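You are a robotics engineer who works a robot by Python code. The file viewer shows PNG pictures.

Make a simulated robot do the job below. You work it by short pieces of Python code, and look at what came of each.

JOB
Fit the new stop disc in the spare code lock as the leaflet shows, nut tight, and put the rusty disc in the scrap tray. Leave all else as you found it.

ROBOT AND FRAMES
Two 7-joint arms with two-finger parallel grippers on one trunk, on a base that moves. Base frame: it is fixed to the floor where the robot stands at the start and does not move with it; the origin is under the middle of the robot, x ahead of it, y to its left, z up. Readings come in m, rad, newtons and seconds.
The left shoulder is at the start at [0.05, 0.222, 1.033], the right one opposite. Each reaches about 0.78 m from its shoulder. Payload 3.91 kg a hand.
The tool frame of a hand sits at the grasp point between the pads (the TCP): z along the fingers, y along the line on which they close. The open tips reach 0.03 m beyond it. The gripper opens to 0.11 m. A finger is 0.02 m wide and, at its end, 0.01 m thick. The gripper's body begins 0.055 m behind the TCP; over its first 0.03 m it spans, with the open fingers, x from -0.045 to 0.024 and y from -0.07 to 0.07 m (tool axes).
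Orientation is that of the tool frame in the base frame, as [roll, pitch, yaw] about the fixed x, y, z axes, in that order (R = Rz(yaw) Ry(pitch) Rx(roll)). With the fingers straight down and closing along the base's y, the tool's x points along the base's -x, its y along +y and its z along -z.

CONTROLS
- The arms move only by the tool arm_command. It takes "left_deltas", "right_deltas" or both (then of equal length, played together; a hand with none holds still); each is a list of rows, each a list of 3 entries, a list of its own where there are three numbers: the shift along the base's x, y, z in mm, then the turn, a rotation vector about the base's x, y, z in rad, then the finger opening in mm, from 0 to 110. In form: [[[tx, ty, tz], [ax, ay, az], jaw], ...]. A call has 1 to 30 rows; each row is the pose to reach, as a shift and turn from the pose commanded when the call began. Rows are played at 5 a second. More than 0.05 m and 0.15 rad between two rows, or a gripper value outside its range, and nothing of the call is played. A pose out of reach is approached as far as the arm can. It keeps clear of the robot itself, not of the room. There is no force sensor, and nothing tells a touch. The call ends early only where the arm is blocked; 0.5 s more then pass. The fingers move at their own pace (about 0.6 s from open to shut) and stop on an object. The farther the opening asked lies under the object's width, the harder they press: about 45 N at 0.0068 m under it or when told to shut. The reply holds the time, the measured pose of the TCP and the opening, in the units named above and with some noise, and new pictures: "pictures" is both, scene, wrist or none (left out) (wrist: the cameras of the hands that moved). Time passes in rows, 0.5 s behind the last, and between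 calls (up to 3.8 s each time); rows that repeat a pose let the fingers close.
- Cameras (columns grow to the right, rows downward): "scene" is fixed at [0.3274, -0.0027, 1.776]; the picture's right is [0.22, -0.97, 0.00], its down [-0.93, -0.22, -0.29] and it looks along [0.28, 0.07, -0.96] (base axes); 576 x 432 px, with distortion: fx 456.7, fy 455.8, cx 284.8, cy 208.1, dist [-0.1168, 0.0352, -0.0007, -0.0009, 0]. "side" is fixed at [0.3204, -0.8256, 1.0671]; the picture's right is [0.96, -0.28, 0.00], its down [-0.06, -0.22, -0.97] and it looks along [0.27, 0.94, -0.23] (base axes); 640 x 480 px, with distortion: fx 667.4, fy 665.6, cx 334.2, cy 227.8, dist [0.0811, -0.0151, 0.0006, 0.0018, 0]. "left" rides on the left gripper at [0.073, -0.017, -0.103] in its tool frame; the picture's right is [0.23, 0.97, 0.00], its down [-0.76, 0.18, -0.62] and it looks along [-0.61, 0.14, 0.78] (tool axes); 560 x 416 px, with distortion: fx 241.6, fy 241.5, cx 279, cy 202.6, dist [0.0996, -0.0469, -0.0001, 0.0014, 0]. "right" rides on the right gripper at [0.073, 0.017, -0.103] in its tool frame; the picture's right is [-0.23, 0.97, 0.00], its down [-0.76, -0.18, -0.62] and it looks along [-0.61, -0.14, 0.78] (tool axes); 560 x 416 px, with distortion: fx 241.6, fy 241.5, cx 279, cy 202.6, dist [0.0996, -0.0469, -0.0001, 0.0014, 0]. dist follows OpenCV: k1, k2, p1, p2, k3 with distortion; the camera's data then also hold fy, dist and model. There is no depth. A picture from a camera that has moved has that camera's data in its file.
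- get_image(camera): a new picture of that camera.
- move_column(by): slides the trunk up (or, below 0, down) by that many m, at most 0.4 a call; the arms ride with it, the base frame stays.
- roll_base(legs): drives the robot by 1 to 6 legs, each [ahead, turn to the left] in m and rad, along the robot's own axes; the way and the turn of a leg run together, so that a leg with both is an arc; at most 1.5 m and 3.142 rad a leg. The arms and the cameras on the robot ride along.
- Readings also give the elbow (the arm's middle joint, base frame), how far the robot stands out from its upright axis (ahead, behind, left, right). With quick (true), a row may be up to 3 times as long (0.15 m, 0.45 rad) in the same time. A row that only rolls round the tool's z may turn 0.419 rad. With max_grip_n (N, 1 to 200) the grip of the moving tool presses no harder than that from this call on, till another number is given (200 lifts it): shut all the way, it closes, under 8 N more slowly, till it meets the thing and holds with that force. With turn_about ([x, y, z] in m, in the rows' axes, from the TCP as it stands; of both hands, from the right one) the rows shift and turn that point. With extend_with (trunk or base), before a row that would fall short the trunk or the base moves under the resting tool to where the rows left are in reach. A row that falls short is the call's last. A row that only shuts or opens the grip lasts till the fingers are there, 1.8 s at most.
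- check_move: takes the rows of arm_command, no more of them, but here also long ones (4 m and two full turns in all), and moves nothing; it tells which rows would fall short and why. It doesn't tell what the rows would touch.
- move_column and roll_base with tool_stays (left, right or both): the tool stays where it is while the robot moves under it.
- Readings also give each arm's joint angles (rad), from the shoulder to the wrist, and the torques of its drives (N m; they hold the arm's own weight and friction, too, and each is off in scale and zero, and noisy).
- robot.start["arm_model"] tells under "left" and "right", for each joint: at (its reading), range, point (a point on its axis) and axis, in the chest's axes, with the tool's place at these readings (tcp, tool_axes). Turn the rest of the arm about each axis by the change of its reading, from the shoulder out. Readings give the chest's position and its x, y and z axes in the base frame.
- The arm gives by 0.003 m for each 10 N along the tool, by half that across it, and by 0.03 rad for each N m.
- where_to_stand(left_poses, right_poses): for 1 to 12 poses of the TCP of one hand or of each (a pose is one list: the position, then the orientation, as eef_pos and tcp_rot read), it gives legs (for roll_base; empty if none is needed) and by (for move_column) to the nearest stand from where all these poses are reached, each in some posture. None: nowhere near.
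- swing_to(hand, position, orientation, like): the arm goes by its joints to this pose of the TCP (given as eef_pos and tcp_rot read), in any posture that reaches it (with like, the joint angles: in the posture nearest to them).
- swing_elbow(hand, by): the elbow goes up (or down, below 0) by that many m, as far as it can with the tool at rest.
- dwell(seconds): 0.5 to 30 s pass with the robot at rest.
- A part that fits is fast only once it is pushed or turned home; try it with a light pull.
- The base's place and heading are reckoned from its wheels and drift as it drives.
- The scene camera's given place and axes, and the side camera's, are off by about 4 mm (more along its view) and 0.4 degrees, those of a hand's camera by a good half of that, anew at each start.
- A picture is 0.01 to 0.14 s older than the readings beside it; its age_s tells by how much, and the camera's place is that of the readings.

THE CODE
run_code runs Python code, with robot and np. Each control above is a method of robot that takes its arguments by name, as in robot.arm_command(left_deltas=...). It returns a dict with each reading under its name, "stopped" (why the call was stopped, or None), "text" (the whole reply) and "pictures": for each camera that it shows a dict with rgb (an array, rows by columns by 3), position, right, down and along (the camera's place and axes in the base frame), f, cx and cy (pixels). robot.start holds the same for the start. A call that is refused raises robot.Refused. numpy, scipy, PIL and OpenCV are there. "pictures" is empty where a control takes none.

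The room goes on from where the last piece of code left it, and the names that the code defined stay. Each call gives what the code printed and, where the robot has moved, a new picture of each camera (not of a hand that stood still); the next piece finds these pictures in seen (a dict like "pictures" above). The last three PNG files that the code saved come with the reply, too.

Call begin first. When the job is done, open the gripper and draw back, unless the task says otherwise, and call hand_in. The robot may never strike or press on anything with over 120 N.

Request:
begin()

```text
The code runs in /workdir/runs/start0.
time_s: 0.0
left_eef_pos: [0.4031, -0.0088, 0.9745]
left_tcp_rot: [-3.142, -0.001, 3.14]
left_finger_gap: 0.11
left_joint angles: [1.574, 0.145, -1.133, 1.573, 1.574, -2.011, 1.429]
left_joint torques: [12.62, 0.66, 5.53, -0.26, 0.02, -0.17, 0.06]
left_elbow: [0.349, 0.2476, 1.041]
right_eef_pos: [0.3215, -0.3377, 1.0]
right_tcp_rot: [3.141, 0.0, 3.141]
right_finger_gap: 0.11
right_joint angles: [-0.061, 2.005, 0.393, 2.07, -1.037, 1.625, -2.527]
right_joint torques: [4.63, 8.43, 5.14, -3.32, -0.01, 0.19, 0.02]
right_elbow: [0.0774, -0.4887, 1.1621]
trunk travel left (down, up): [-0.275, 0.207]
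robot x, y, heading: [0.0008, -0.0016, 0.001]
stands out: [0.448, 0.293, 0.31, 0.562]
chest position: [-0.0005, -0.0001, 1.0333]
chest axes: [[1.0, 0.0, 0.0], [0.0, 1.0, 0.0], [0.0, 0.0, 1.0]]
at 0 s; pictures: scene, right, left, side
```

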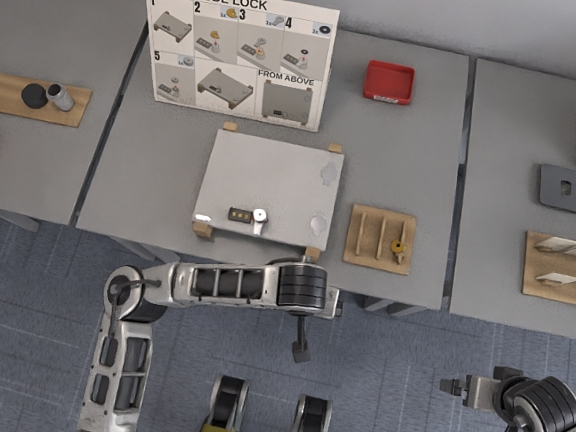

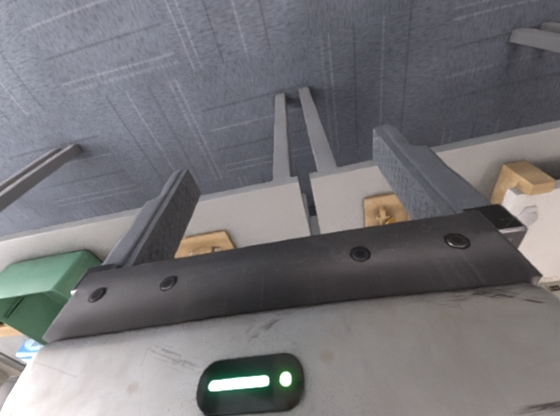

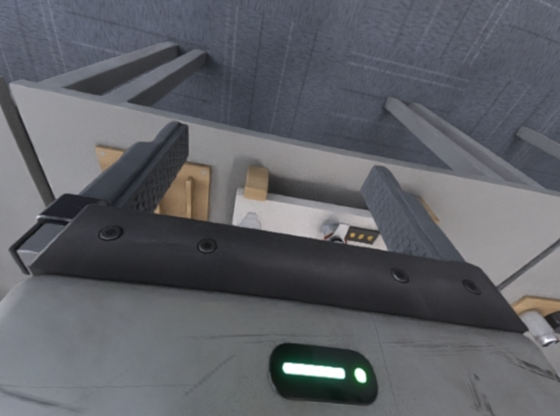

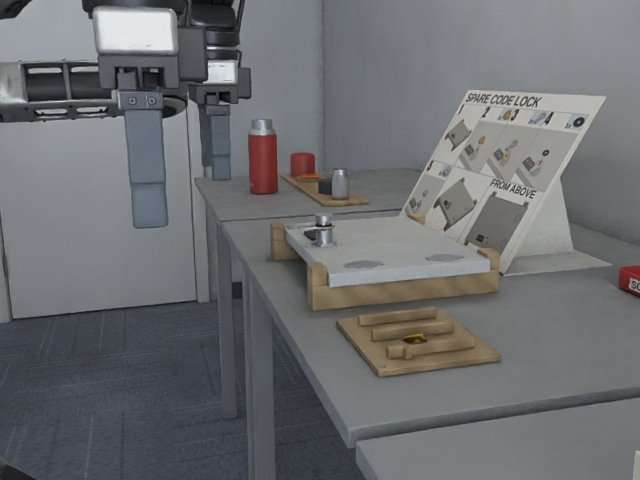

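```python
import numpy as np, cv2
from PIL import Image
print(robot.start.keys())
print(robot.start['arm_model'])
P=robot.start['pictures']
for k in P: print(k,{a:(b if a!='rgb' else b.shape) for a,b in P[k].items()})
def crop(img,box,s,name):
    im=Image.fromarray(img).crop(box); im=im.resize((int(im.width*s),int(im.height*s)),Image.LANCZOS); im.save(name)
crop(P['scene']['rgb'],(140,0,350,140),6,'a.png')
crop(P['scene']['rgb'],(180,110,430,290),5,'b.png')
crop(P['side']['rgb'],(260,80,640,390),3.5,'c.png')
```

```text
dict_keys(['stopped', 'text', 'time_s', 'left_eef_pos', 'left_tcp_rot', 'left_finger_gap', 'left_joint angles', 'left_joint torques', 'left_elbow', 'right_eef_pos', 'right_tcp_rot', 'right_finger_gap', 'right_joint angles', 'right_joint torques', 'right_elbow', 'trunk travel left (down, up)', 'robot x, y, heading', 'stands out', 'chest position', 'chest axes', 'pictures', 'arm_model'])
{'left': {'at': [1.57341, 0.14469, -1.13185, 1.57324, 1.57481, -2.0101, 1.43012], 'range': [[-1.15192, 2.96706], [-0.40143, 2.56563], [-2.56563, 2.56563], [0.03491, 2.51327], [-2.86234, 2.86234], [-2.00713, 2.00713], [-3.00197, 3.00197]], 'point': [[0.05, 0.1578, 0.0], [0.05, 0.2222, 0.0], [0.1383, 0.2351, 0.0002], [0.3471, 0.2472, 0.0093], [0.3786, 0.1675, 0.0486], [0.4034, -0.008, 0.1318], [0.4034, -0.008, 0.0768]], 'axis': [[0.0, -1.0, 0.0], [-0.0027, 0.0, 1.0], [-0.9896, -0.1442, -0.0027], [0.0637, -0.4205, -0.9051], [-0.1269, 0.8961, -0.4253], [-0.9901, -0.1402, -0.0001], [-0.0001, 0.0, 1.0]], 'slides': [False, False, False, False, False, False, False], 'tcp': [0.4034, -0.008, -0.0582], 'tool_axes': [[-1.0, 0.0, -0.0001], [0.0, 1.0, 0.0], [0.0001, 0.0, -1.0]]}, 'right': {'at': [-0.06056, 2.00521, 0.39357, 2.07031, -1.0369, 1.62508, -2.52654], 'range': [[-1.15192, 2.96706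], [-0.40143, 2.56563], [-2.56563, 2.56563], [0.03491, 2.51327], [-2.86234, 2.86234], [-2.00713, 2.00713], [-3.00197, 3.00197]], 'point': [[0.05, -0.1578, 0.0], [0.05, -0.2222, 0.0], [0.0523, -0.3032, 0.0375], [0.0764, -0.489, 0.1309], [0.1611, -0.4502, 0.146], [0.3208, -0.3374, 0.1567], [0.3208, -0.3374, 0.1017]], 'axis': [[0.0, -1.0, 0.0], [-0.9982, 0.0, 0.0606], [0.0255, -0.9071, 0.4201], [-0.332, 0.3887, 0.8595], [0.8155, 0.5762, 0.0544], [-0.577, 0.8167, -0.0002], [0.0002, -0.0001, -1.0]], 'slides': [False, False, False, False, False, False, False], 'tcp': [0.3208, -0.3374, -0.0333], 'tool_axes': [[-1.0, 0.0, -0.0002], [0.0, 1.0, -0.0001], [0.0002, -0.0001, -1.0]]}}
scene {'position': array([ 0.3274, -0.0027,  1.776 ]), 'right': array([ 0.2249, -0.9744,  0.    ]), 'down': array([-0.9322, -0.2151, -0.2912]), 'along': array([ 0.2837,  0.0655, -0.9567]), 'f': 456.7, 'cx': 284.8, 'cy': 208.1, 'fy': 455.8, 'dist': array([-0.1168,  0.0352, -0.0007, -0.0009,  0.    ]), 'model': 'radial', 'age_s': 0.068, 'rgb': (432, 576, 3)}
right {'position': array([ 0.2465, -0.321 ,  1.1033]), 'right': array([ 0.2262,  0.9741, -0.0011]), 'down': array([ 0.7614, -0.1761,  0.624 ]), 'along': array([ 0.6076, -0.1419, -0.7814]), 'f': 241.6, 'cx': 279.0, 'cy': 202.6, 'fy': 241.5, 'dist': array([ 0.0996, -0.0469, -0.0001,  0.0014,  0.    ]), 'model': 'radial', 'age_s': 0.084, 'rgb': (416, 560, 3)}
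left {'position': array([ 0.3299, -0.024 ,  1.0771]), 'right': array([-0.2286,  0.9735,  0.0018]), 'down': array([0.7616, 0.1777, 0.6232]), 'along': array([ 0.6064,  0.1437, -0.7821]), 'f': 241.6, 'cx': 279.0, 'cy': 202.6, 'fy': 241.5, 'dist': array([ 0.0996, -0.0469, -0.0001,  0.0014,  0.    ]), 'model': 'radial', 'age_s': 0.073, 'rgb': (416, 560, 3)}
side {'position': array([ 0.3204, -0.8256,  1.0671]), 'right': array([ 0.9605, -0.2781,  0.    ]), 'down': array([-0.0633, -0.2186, -0.9738]), 'along': array([ 0.2708,  0.9353, -0.2276]), 'f': 667.4, 'cx': 334.2, 'cy': 227.8, 'fy': 665.6, 'dist': array([ 0.0811, -0.0151,  0.0006,  0.0018,  0.    ]), 'model': 'radial', 'age_s': 0.08, 'rgb': (480, 640, 3)}
at 0 s; pictures: a.png, b.png, c.png
```

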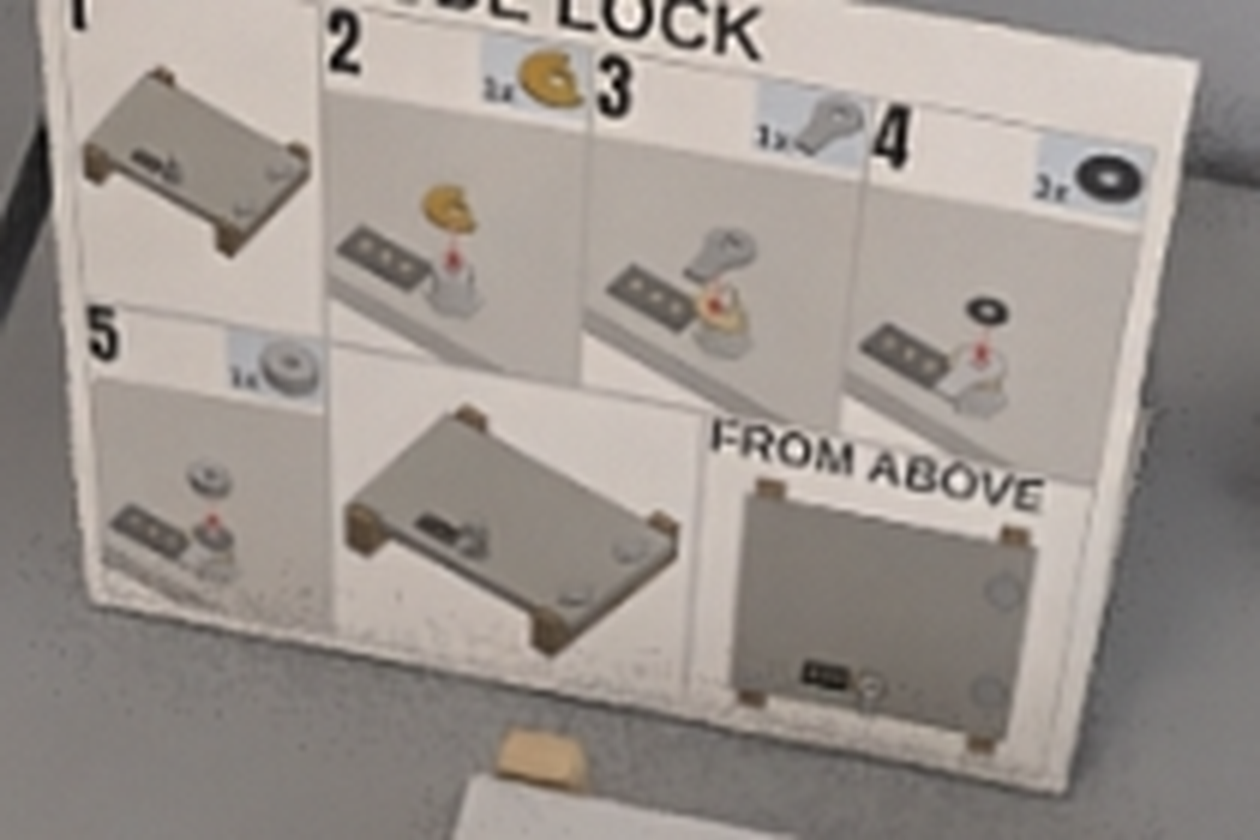

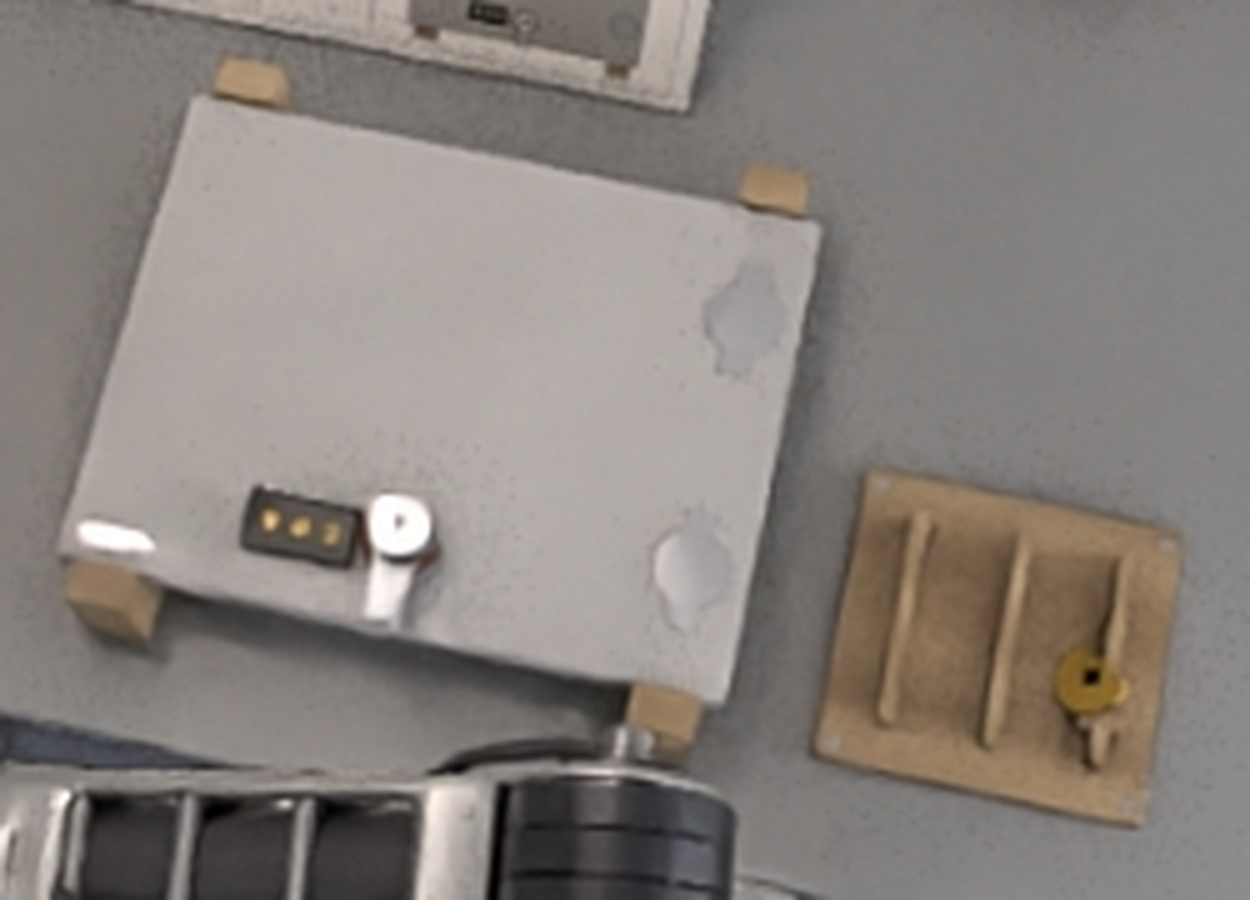

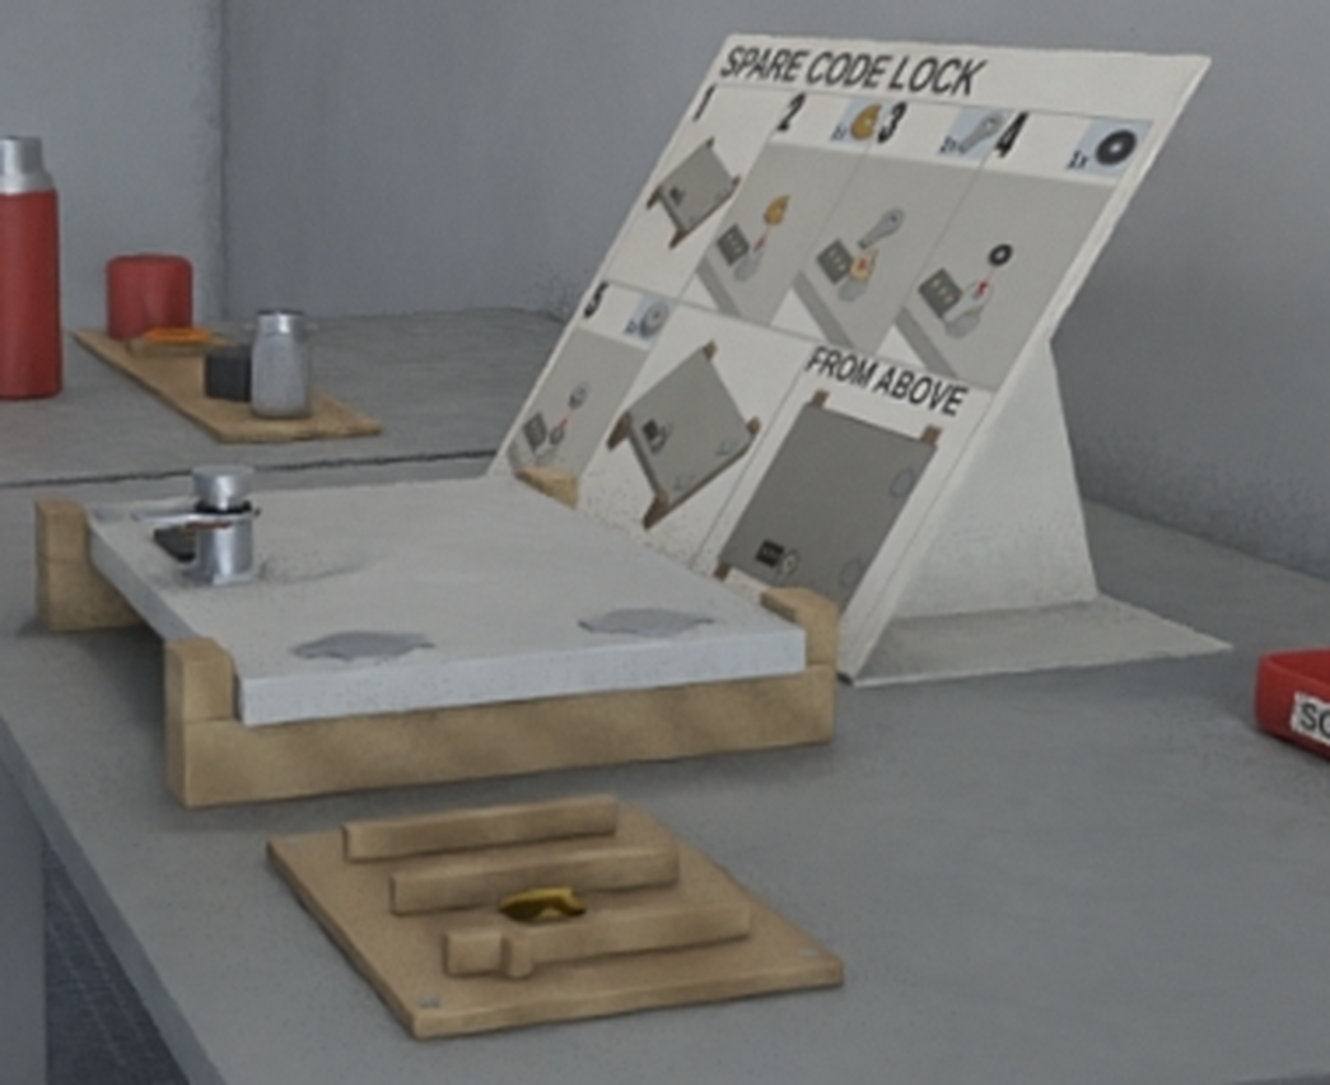

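```python
from scipy.spatial.transform import Rotation as Rot
def KD(c): return np.array([[c['f'],0,c['cx']],[0,c['fy'],c['cy']],[0,0,1.]]), np.array(c['dist'],float)
def Rc(c): return np.array([c['right'],c['down'],c['along']])
def ray(c,uv):
    K,D=KD(c)
    p=cv2.undistortPointsIter(np.array([[uv]],float),K,D,None,None,(3,100,1e-9))[0,0]
    d=Rc(c).T@np.array([p[0],p[1],1.]); return np.array(c['position']),d/np.linalg.norm(d)
def proj(c,X):
    K,D=KD(c); X=np.atleast_2d(X).astype(float)
    Xc=(X-np.array(c['position']))@Rc(c).T
    return cv2.projectPoints(Xc,np.zeros(3),np.zeros(3),K,D)[0][:,0]
def onz(c,uv,z):
    o,d=ray(c,uv); return o+d*(z-o[2])/d[2]
def tri(obs):
    A=np.zeros((3,3));b=np.zeros(3)
    for c,uv in obs:
        o,d=ray(c,uv);M=np.eye(3)-np.outer(d,d);A+=M;b+=M@o
    X=np.linalg.solve(A,b)
    return X,[np.round(proj(c,X)[0]-uv,1) for c,uv in obs]
np.set_printoptions(precision=4,suppress=True,linewidth=160)
S0=P['scene'];D0=P['side']
sb=lambda x,y:(180+x/5-.5,110+y/5-.5)
sd=lambda x,y:(260+x/3.5-.5,80+y/3.5-.5)
print('nut top',tri([(S0,sb(400,522)),(D0,sd(221,470))]))
print('new disc',tri([(S0,sb(1090,680)),(D0,sd(542,903))]))
print('door near right',tri([(S0,sb(725,700)),(D0,sd(243,681))]))
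print('door far right',tri([(S0,sb(822,224)),(D0,sd(805,632))]))
print('door near left',tri([(S0,sb(60,550)),(D0,sd(87,512))]))
print('rack near right',tri([(S0,sb(1141,824)),(D0,sd(416,1020))]))
print('rack far right',tri([(S0,sb(1182,533)),(D0,sd(842,962))]))
print('rack near left',tri([(S0,sb(815,750)),(D0,sd(268,845))]))
print('leaflet br',tri([(S0,sb(690,110)),(D0,sd(850,682))]))
print('leaflet tr',tri([(S0,(140+1198/6,62/6)),(D0,sd(1210,58))]))
```

```text
nut top (array([0.5736, 0.1085, 0.8624]), [array([-0.1,  0.3]), array([ 0.4, -0.1])])
new disc (array([ 0.592 , -0.1992,  0.7869]), [array([-0. ,  0.1]), array([0.1, 0. ])])
door near right (array([ 0.5407, -0.0408,  0.8158]), [array([-0.,  0.]), array([0., 0.])])
door far right (array([ 0.7679, -0.0397,  0.8164]), [array([-0.,  0.]), array([-0.,  0.])])
door near left (array([0.5436, 0.2569, 0.8126]), [array([ 0.4, -0.9]), array([-1.3,  0.3])])
rack near right (array([ 0.537 , -0.2356,  0.7714]), [array([ 0.1, -0.2]), array([-0.6,  0.2])])
rack far right (array([ 0.6749, -0.2336,  0.7722]), [array([ 0.1, -0.2]), array([-0.6,  0.2])])
rack near left (array([ 0.5372, -0.0864,  0.7699]), [array([-0.1,  0.2]), array([ 0.3, -0. ])])
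leaflet br (array([0.8331, 0.0329, 0.7694]), [array([-0.3,  0.4]), array([ 0.7, -0.2])])
leaflet tr (array([0.9815, 0.0343, 1.0295]), [array([-0.,  0.]), array([ 0., -0.])])
at 0 s; pictures: none, as the robot has not moved
```

```python
print('wheel',onz(S0,(230,378),0.15),onz(S0,(315,397),0.15), onz(S0,(215,425),0.2))
print('table edge',onz(S0,(75,225),0.765),onz(S0,(445,310),0.765))
print('tray',[onz(S0,p,0.79) for p in [(369,61),(415,69),(410,99),(363,91)]])
print('leaflet bl',onz(S0,(155,101),0.768))
def Rm(r): return Rot.from_euler('xyz',r).as_matrix()
def eul(R): return Rot.from_matrix(R).as_euler('xyz')
def Rz(a): return Rot.from_rotvec([0,0,a]).as_matrix()
def Ry(a): return Rot.from_rotvec([0,a,0]).as_matrix()
def Rx(a): return Rot.from_rotvec([a,0,0]).as_matrix()
DOWN=np.diag([-1.,1,-1])
last=robot.start
def pose(h,r=None):
    r=r or last
    return np.array(r[h+'_eef_pos']),Rm(r[h+'_tcp_rot'])
for nm,l,r in [('lockL',[[0.574,0.108,0.87,np.pi,0,np.pi]],None),('rackR',None,[[0.6,-0.2,0.8,np.pi,0,np.pi],[0.574,0.108,0.87,np.pi,0,np.pi]]),('tray',None,[[0.9,-0.15,0.81,np.pi,0,np.pi],[0.574,0.108,0.87,np.pi,0,np.pi]])]:
    kw={}
    if l: kw['left_poses']=l
    if r: kw['right_poses']=r
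    print(nm,robot.where_to_stand(**kw)['text'])
```

```text
wheel [0.1786 0.1538 0.15  ] [ 0.1831 -0.1406  0.15  ] [0.0284 0.1595 0.2   ]
table edge [0.4762 0.5358 0.765 ] [ 0.4769 -0.3316  0.765 ]
tray [array([ 1.0503, -0.0561,  0.79  ]), array([ 1.0553, -0.1748,  0.79  ]), array([ 0.965 , -0.1737,  0.79  ]), array([ 0.9594, -0.0558,  0.79  ])]
leaflet bl [0.8285 0.4492 0.768 ]
lockL legs: [[0.075, 0.0]]
by: 0.0
rackR legs: [[0.0, 0.785], [0.1061, 0.0], [0.0, -0.524]]
by: 0.0
tray legs: [[0.0, 0.244], [0.3092, 0.0], [0.0, 0.017]]
by: 0.0
at 0 s; pictures: scene, side
```

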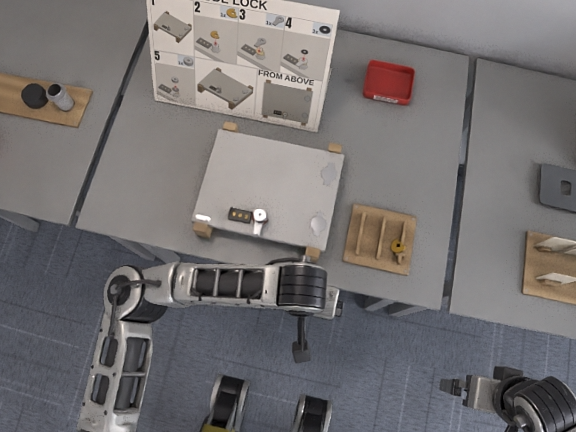

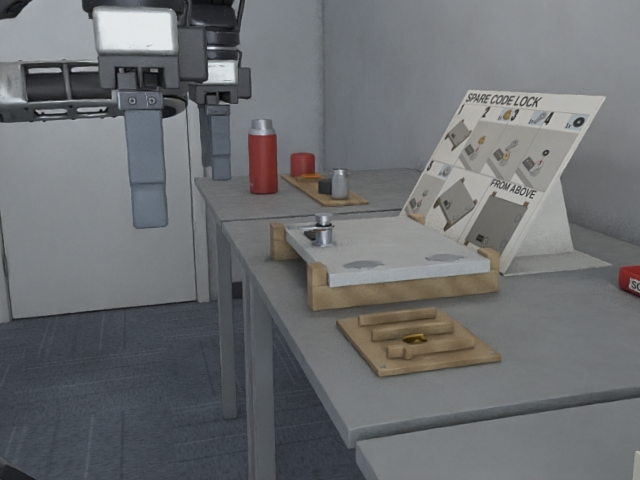

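```python
last=robot.roll_base(legs=[[0.18,0.0]])
print(last['text'])
print({k:v for k,v in last['pictures']['scene'].items() if k!='rgb'})
```

```text
time_s: 1.8
left_eef_pos: [0.5839, -0.0099, 0.9751]
left_tcp_rot: [3.141, 0.001, 3.137]
left_finger_gap: 0.11
left_joint angles: [1.574, 0.145, -1.133, 1.573, 1.574, -2.011, 1.429]
left_joint torques: [12.49, 0.51, 5.41, -0.07, -0.02, -0.13, 0.0]
left_elbow: [0.529, 0.2469, 1.0419]
right_eef_pos: [0.4998, -0.3376, 0.9996]
right_tcp_rot: [3.141, -0.001, 3.136]
right_finger_gap: 0.11
right_joint angles: [-0.061, 2.005, 0.393, 2.07, -1.037, 1.625, -2.527]
right_joint torques: [4.91, 8.15, 5.28, -3.32, -0.01, 0.17, 0.03]
right_elbow: [0.2529, -0.4859, 1.1638]
trunk travel left (down, up): [-0.275, 0.207]
robot x, y, heading: [0.1778, 0.0003, -0.007]
stands out: [0.449, 0.293, 0.31, 0.562]
chest position: [0.1792, 0.0011, 1.0333]
chest axes: [[1.0, -0.0049, -0.0001], [0.0049, 1.0, 0.0], [0.0001, 0.0, 1.0]]
{'position': array([ 0.3274, -0.0027,  1.776 ]), 'right': array([ 0.2249, -0.9744,  0.    ]), 'down': array([-0.9322, -0.2151, -0.2912]), 'along': array([ 0.2837,  0.0655, -0.9567]), 'f': 456.7, 'cx': 284.8, 'cy': 208.1, 'fy': 455.8, 'dist': array([-0.1168,  0.0352, -0.0007, -0.0009,  0.    ]), 'model': 'radial', 'age_s': 0.094}
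at 2 s; pictures: scene, right, left, side
```

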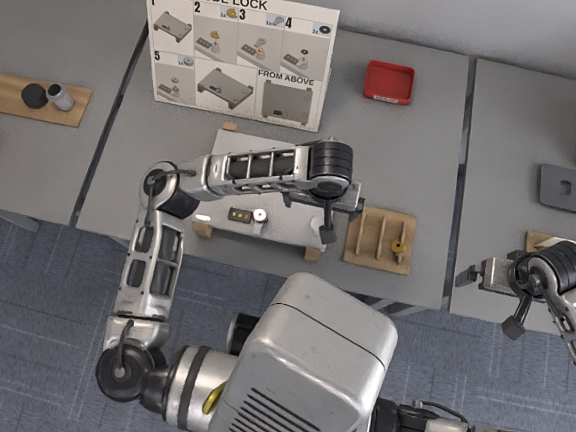

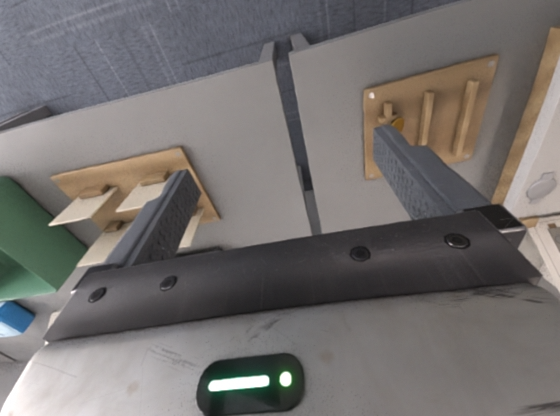

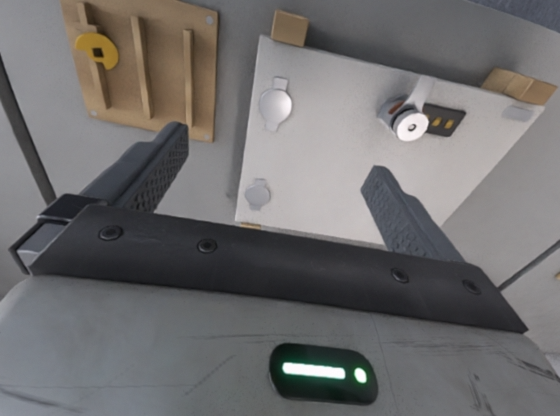

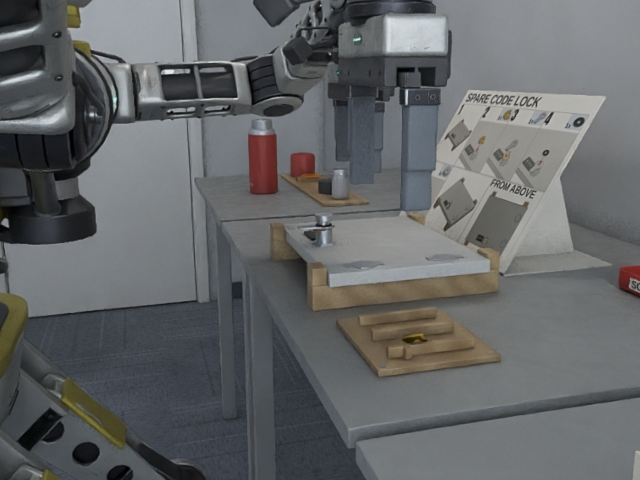

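```python
import time
cmd={};jaw={'left':110.,'right':110.}
def avgpose(h,n=4):
    ps=[];Rs=[]
    for i in range(n):
        r=robot.dwell(seconds=0.5); p,R=pose(h,r); ps.append(p);Rs.append(R)
    return np.mean(ps,0),Rot.from_matrix(Rs).mean().as_matrix(),np.std(ps,0)
for h in ('left','right'):
    p,R,s=avgpose(h,4); cmd[h]=(p,R); print(h,p,eul(R),s)
def rows_to(h,p,R,j=None,step=0.03,rstep=0.12,n=None):
    p0,R0=cmd[h]; j=jaw[h] if j is None else j
    d=np.array(p,float)-p0; rv=Rot.from_matrix(R@R0.T).as_rotvec()
    n=n or max(1,int(np.ceil(max(np.linalg.norm(d)/step,np.linalg.norm(rv)/rstep))))
    return [[(d*1000*(i+1)/n).tolist(),(rv*(i+1)/n).tolist(),float(j)] for i in range(n)]
def status(h):
    p,R=pose(h); pc,Rc_=cmd[h]
    print(h,'t',last['time_s'],'pos',p,'err mm',np.round((p-pc)*1000,1),'rot err',np.round(Rot.from_matrix(R@Rc_.T).as_rotvec(),3),'gap',last[h+'_finger_gap'],'stopped',last['stopped'])
    print('   q',last[h+'_joint angles'],'tau',last[h+'_joint torques'])
def go(h,p=None,R=None,j=None,step=0.03,rstep=0.12,hold=0,quiet=False,**kw):
    global last
    p=cmd[h][0] if p is None else np.array(p,float); R=cmd[h][1] if R is None else R
    if j is not None: jaw[h]=float(j)
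    while True:
        rows=rows_to(h,p,R,None,step,rstep)
        done=len(rows)+hold<=30
        if done: rows=rows+[rows[-1]]*hold
        else: rows=rows[:min(30,len(rows)-1)]
        last=robot.arm_command(**{h+'_deltas':rows},**kw)
        p0,R0=cmd[h]
        cmd[h]=(p0+np.array(rows[-1][0])/1000,Rot.from_rotvec(rows[-1][1]).as_matrix()@R0)
        if last['stopped']:
            print('STOPPED',last['text']); cmd[h]=pose(h); return False
        if done: break
    if not quiet: status(h)
    return True
def chk(h,p,R):
    r=robot.check_move(**{h+'_deltas':rows_to(h,p,R,step=0.05,rstep=0.15)[:30]}); print(r['text'])
def snap(cam):
    return robot.get_image(camera=cam)['pictures'][cam]
Rl=Ry(-np.radians(43))@DOWN
print(Rl)
chk('left',[0.80,0.24,1.0],Rl)
```

```text
left [ 0.5836 -0.0093  0.9756] [3.141 0.001 3.137] [0.0005 0.0003 0.0002]
right [ 0.4997 -0.338   1.    ] [ 3.141 -0.001  3.136] [0. 0. 0.]
[[-0.7314  0.      0.682 ]
 [ 0.      1.      0.    ]
 [-0.682   0.     -0.7314]]
every row is in reach
at 6 s; pictures: scene, side
```

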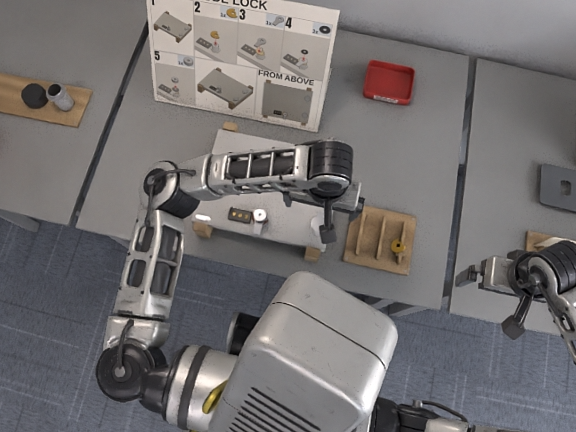

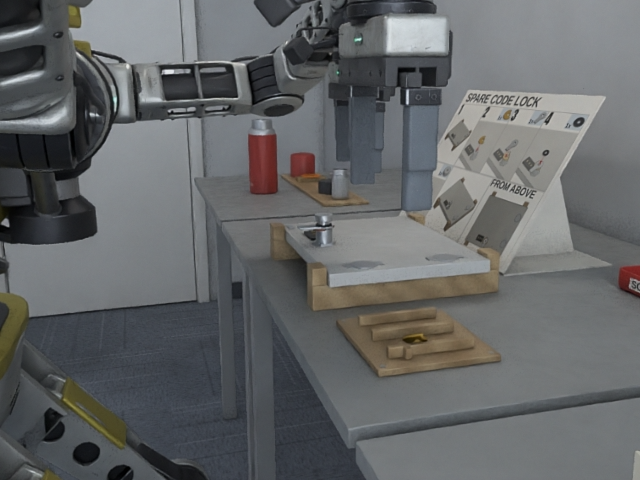

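```python
go('left',[0.83,0.24,1.0],Rl)
c=snap('left')
def show(c,name,box=None,s=3,rot=0):
    im=Image.fromarray(c['rgb'] if isinstance(c,dict) else c)
    if box: im=im.crop(box)
    im=im.resize((int(im.width*s),int(im.height*s)),Image.BICUBIC)
    if rot: im=im.rotate(rot,expand=True,resample=Image.BICUBIC)
    im.save(name)
show(c,'a.png',(0,0,560,280),3,180)
```

```text
left t 8.8 pos [0.8302 0.2398 1.0001] err mm [ 0.2 -0.2  0.1] rot err [-0.     0.001 -0.004] gap 0.11 stopped None
   q [1.677, 0.696, -1.372, 1.354, 1.134, -1.253, 0.681] tau [14.07, 1.08, 5.87, -0.11, -0.49, 0.28, 0.11]
at 9 s; pictures: scene, left, side, a.png
```

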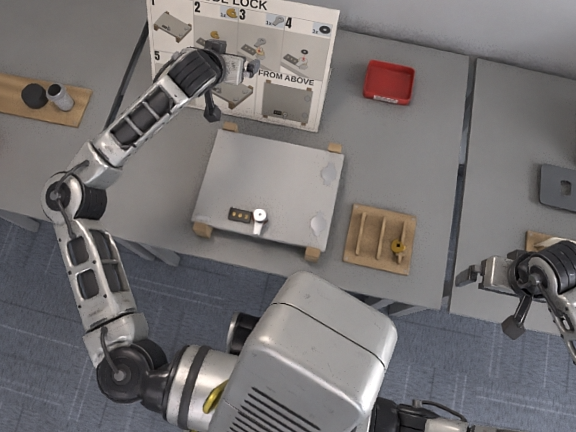

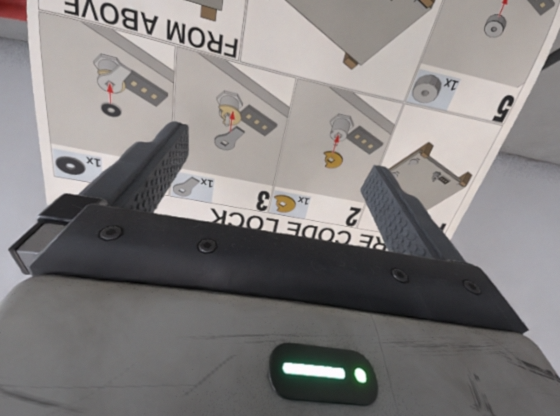

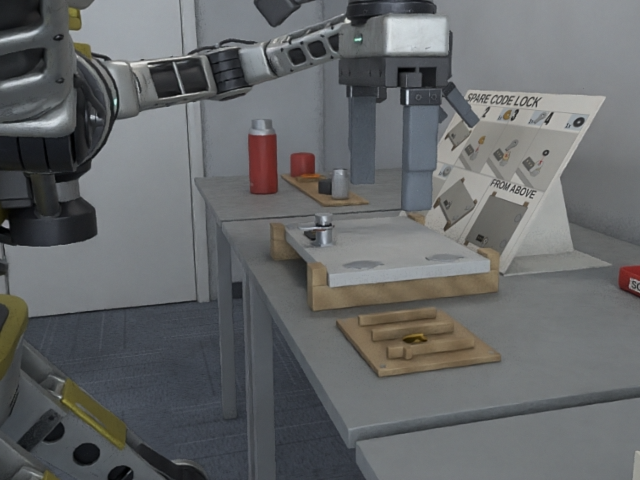

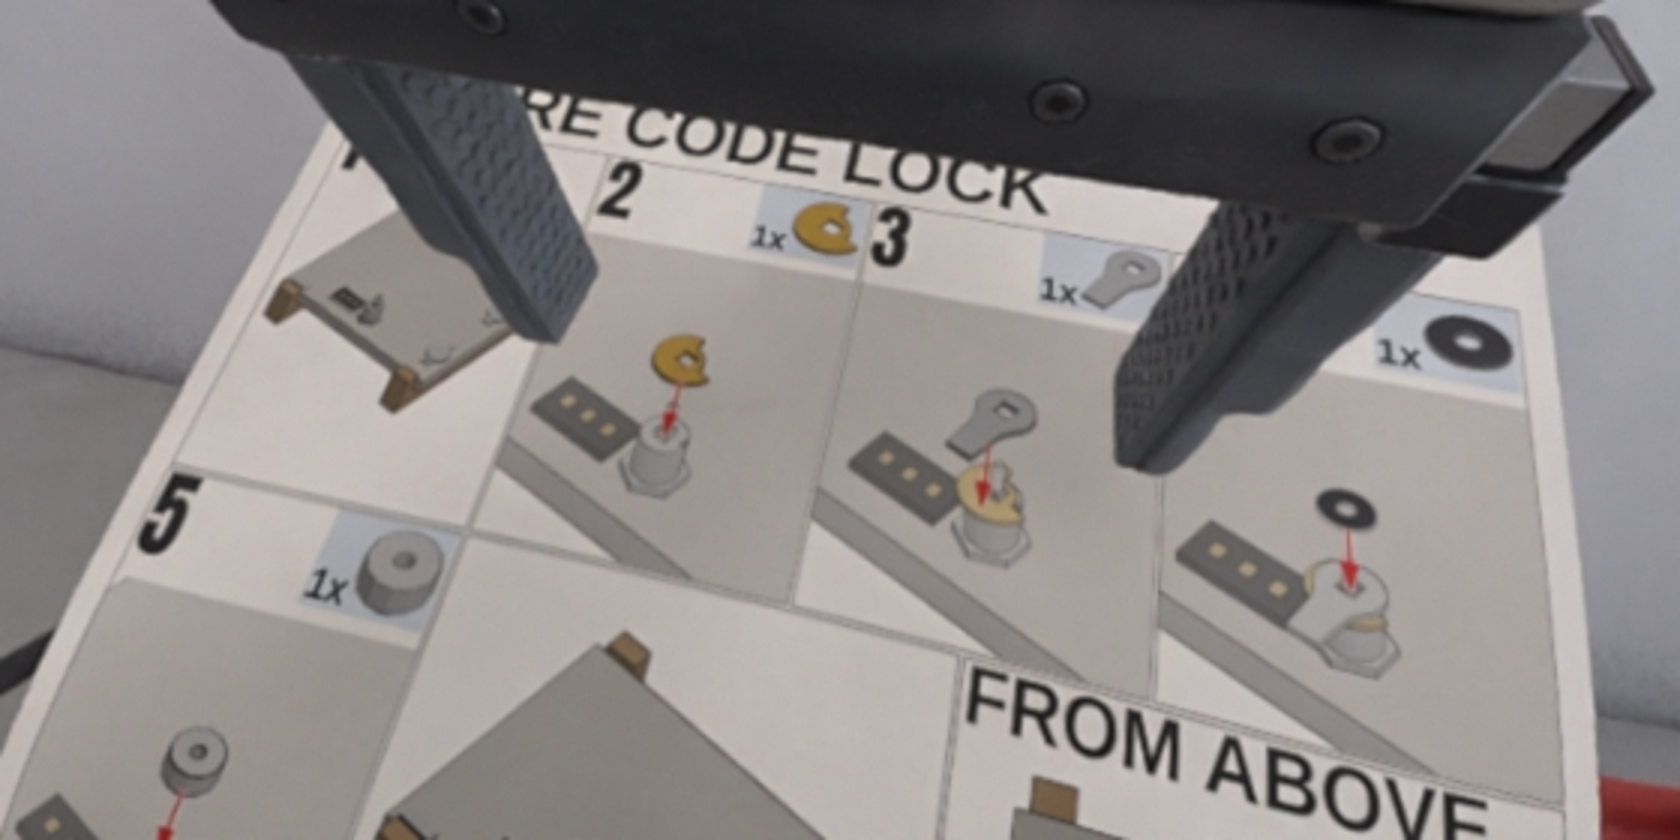

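```python
LO=np.array([0.8331,0.0329,0.7694]); LU=np.array([0.1484,0,0.2601]);LU/=np.linalg.norm(LU); LR=np.array([0,-1.,0]); LN=np.cross(LR,LU)
print(LN)
def rect(c,O,U,V,w,h,res):
    # O centre, U right, V up
    xs=np.arange(-w/2,w/2,res);ys=np.arange(h/2,-h/2,-res)
    X,Y=np.meshgrid(xs,ys); Pw=O+X[...,None]*U+Y[...,None]*V
    K,D=KD(c); Xc=(Pw-c['position'])@Rc(c).T
    x=Xc[...,0]/Xc[...,2];y=Xc[...,1]/Xc[...,2];r2=x*x+y*y
    k=1+D[0]*r2+D[1]*r2*r2
    xd=x*k+2*D[2]*x*y+D[3]*(r2+2*x*x); yd=y*k+D[2]*(r2+2*y*y)+2*D[3]*x*y
    return cv2.remap(c['rgb'],(K[0,0]*xd+K[0,2]).astype('f4'),(K[1,1]*yd+K[1,2]).astype('f4'),cv2.INTER_CUBIC)
def onplane(c,uv,O,N):
    o,d=ray(c,uv); return o+d*((O-o)@N)/(d@N)
p2=onplane(c,(330,140),LO,LN);p3=onplane(c,(230,120),LO,LN);print(p2,p3)
go('left',[0.868,0.275,0.972],Rl); c1=snap('left')
go('left',[0.868,0.205,0.972],Rl); c2=snap('left')
go('left',[0.79,0.135,0.875],Ry(-np.radians(33))@DOWN); c3=snap('left')
Image.fromarray(np.hstack([rect(c1,p2,LR,LU,0.1,0.14,0.00015),rect(c2,p3,LR,LU,0.1,0.14,0.00015)])).save('a.png')
Image.fromarray(rect(c3,LO+LU*0.07+np.array([0,0.13,0]),LR,LU,0.28,0.15,0.0002)).save('b.png')
```

```text
[-0.8686  0.      0.4956]
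[0.9201 0.2938 0.9219] [0.9213 0.1976 0.9239]
left t 9.7 pos [0.8684 0.2759 0.9701] err mm [ 0.4  0.9 -1.9] rot err [-0.003  0.002 -0.007] gap 0.11 stopped None
   q [1.616, 0.651, -1.361, 1.119, 1.159, -1.131, 0.503] tau [15.18, 0.94, 5.45, 0.32, -0.37, 0.39, 0.1]
left t 10.8 pos [0.8689 0.2074 0.9702] err mm [ 0.9  2.4 -1.8] rot err [-0.     0.003 -0.002] gap 0.11 stopped None
   q [1.644, 0.525, -1.408, 1.138, 1.103, -1.168, 0.663] tau [15.13, 0.88, 5.67, 0.0, -0.3, 0.37, -0.01]
left t 12.2 pos [0.7889 0.135  0.8756] err mm [-1.1  0.   0.6] rot err [-0.    -0.004  0.   ] gap 0.11 stopped None
   q [1.482, 0.529, -1.457, 1.464, 1.009, -1.292, 0.99] tau [13.79, 0.41, 6.48, 0.01, -0.33, 0.05, 0.01]
at 12 s; pictures: scene, left, side, a.png, b.png
```

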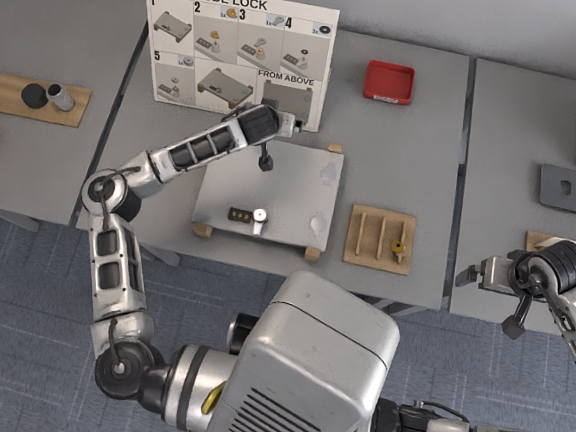

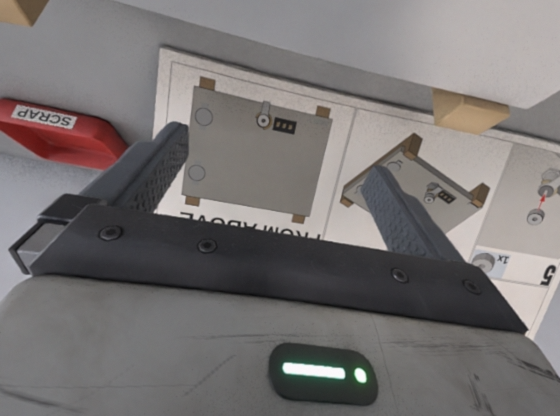

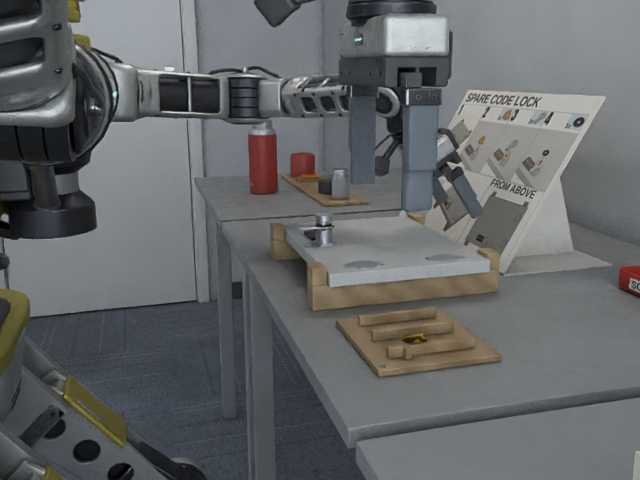

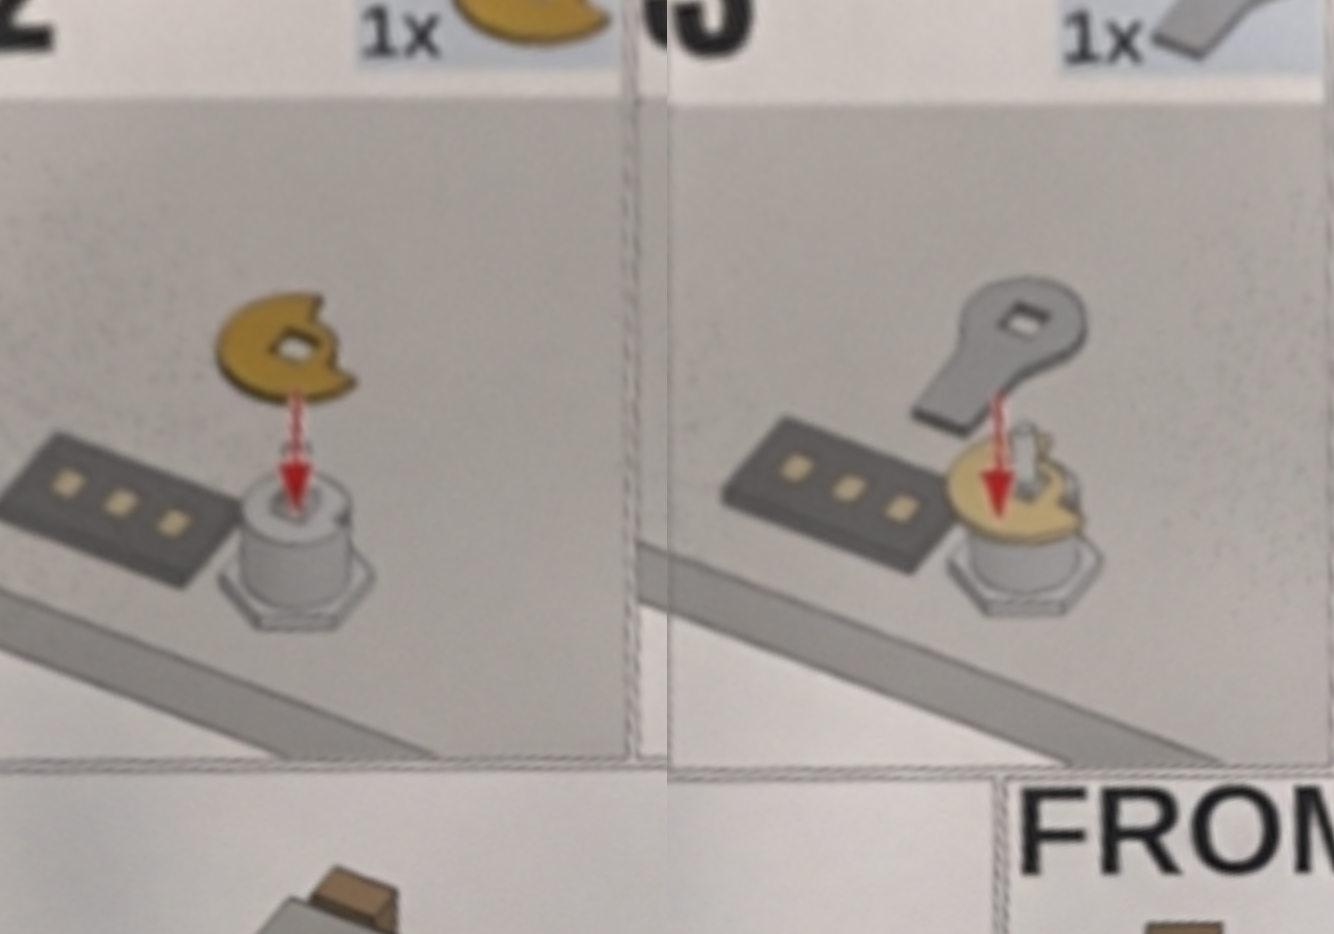

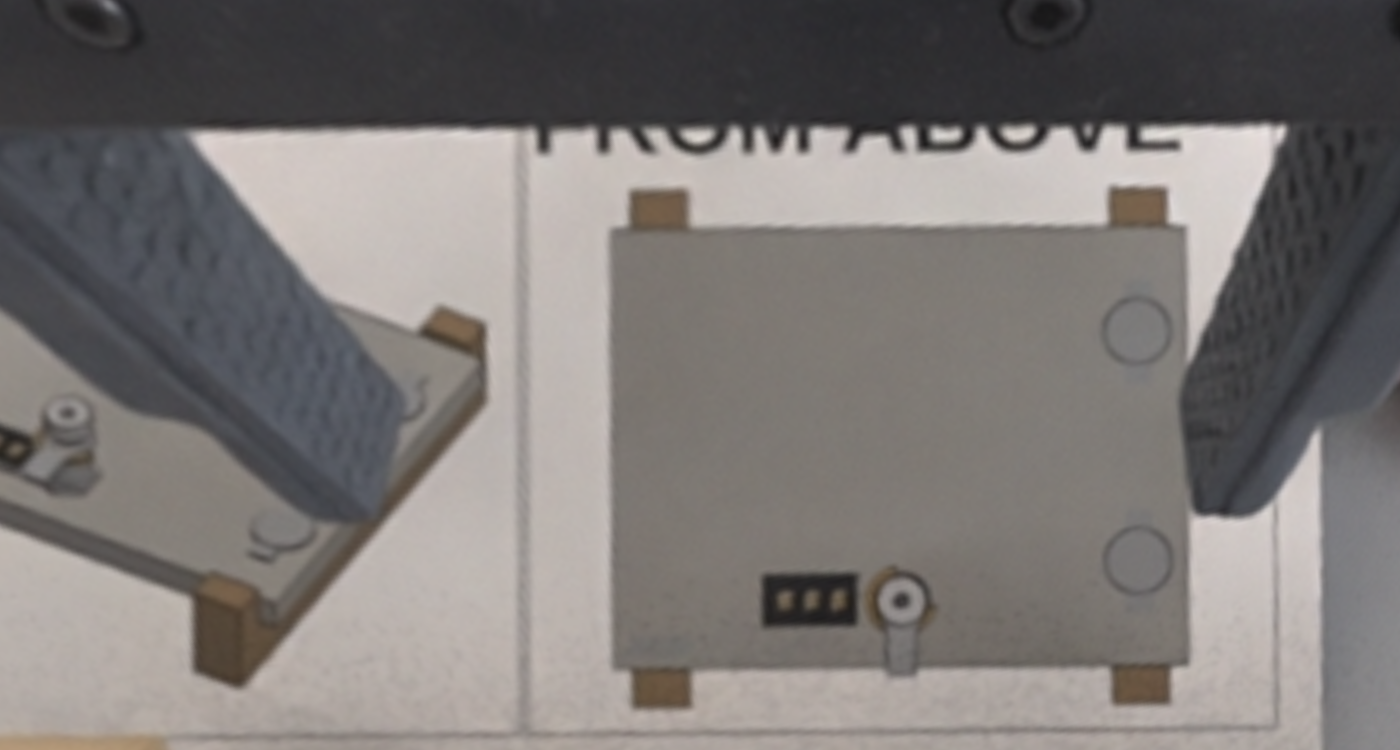

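```python
go('left',[0.74,0.13,0.95],Ry(-np.radians(20))@DOWN)
go('left',[0.59,0.108,0.93],DOWN)
L=np.array([0.5736,0.1085,0.85])
views=[]
def zoom(c,X,half=40,s=8):
    u,v=proj(c,X)[0]; u0=int(round(u))-half;v0=int(round(v))-half
    M=np.array([[1/s,0,u0+0.5/s-0.5],[0,1/s,v0+0.5/s-0.5]])
    return cv2.warpAffine(c['rgb'],M,(2*half*s,2*half*s),flags=cv2.INTER_CUBIC|cv2.WARP_INVERSE_MAP),(u0,v0,s)
go('left',[0.574,0.108,0.885],DOWN,hold=3); views.append(snap('left'))
go('left',[0.62,0.108,0.885],DOWN,hold=3); views.append(snap('left'))
Image.fromarray(np.hstack([zoom(c,L,55,6)[0] for c in views])).save('a.png')
```

```text
left t 13.3 pos [0.7393 0.1297 0.9504] err mm [-0.7 -0.3  0.4] rot err [-0.001 -0.005  0.   ] gap 0.11 stopped None
   q [1.618, 0.51, -1.347, 1.475, 1.299, -1.616, 0.934] tau [14.09, 0.84, 6.42, -0.55, -0.27, -0.07, 0.04]
left t 15.0 pos [0.5898 0.1095 0.9284] err mm [-0.2  1.5 -1.6] rot err [-0.003 -0.001  0.002] gap 0.11 stopped None
   q [1.597, 0.597, -1.353, 1.859, 1.658, -1.784, 1.279] tau [12.38, -0.41, 6.08, -0.81, 0.07, -0.21, -0.01]
left t 16.1 pos [0.5724 0.1092 0.8829] err mm [-1.6  1.2 -2.1] rot err [-0.002  0.003  0.002] gap 0.11 stopped None
   q [1.508, 0.63, -1.398, 1.953, 1.578, -1.714, 1.325] tau [11.61, 0.62, 6.09, -0.48, 0.09, -0.23, 0.02]
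left t 17.2 pos [0.6183 0.1099 0.8841] err mm [-1.7  1.9 -0.9] rot err [-0.002  0.003 -0.001] gap 0.11 stopped None
   q [1.513, 0.574, -1.398, 1.756, 1.553, -1.717, 1.182] tau [12.04, 1.16, 6.27, 0.04, -0.02, -0.12, 0.06]
at 17 s; pictures: scene, left, side, a.png
```

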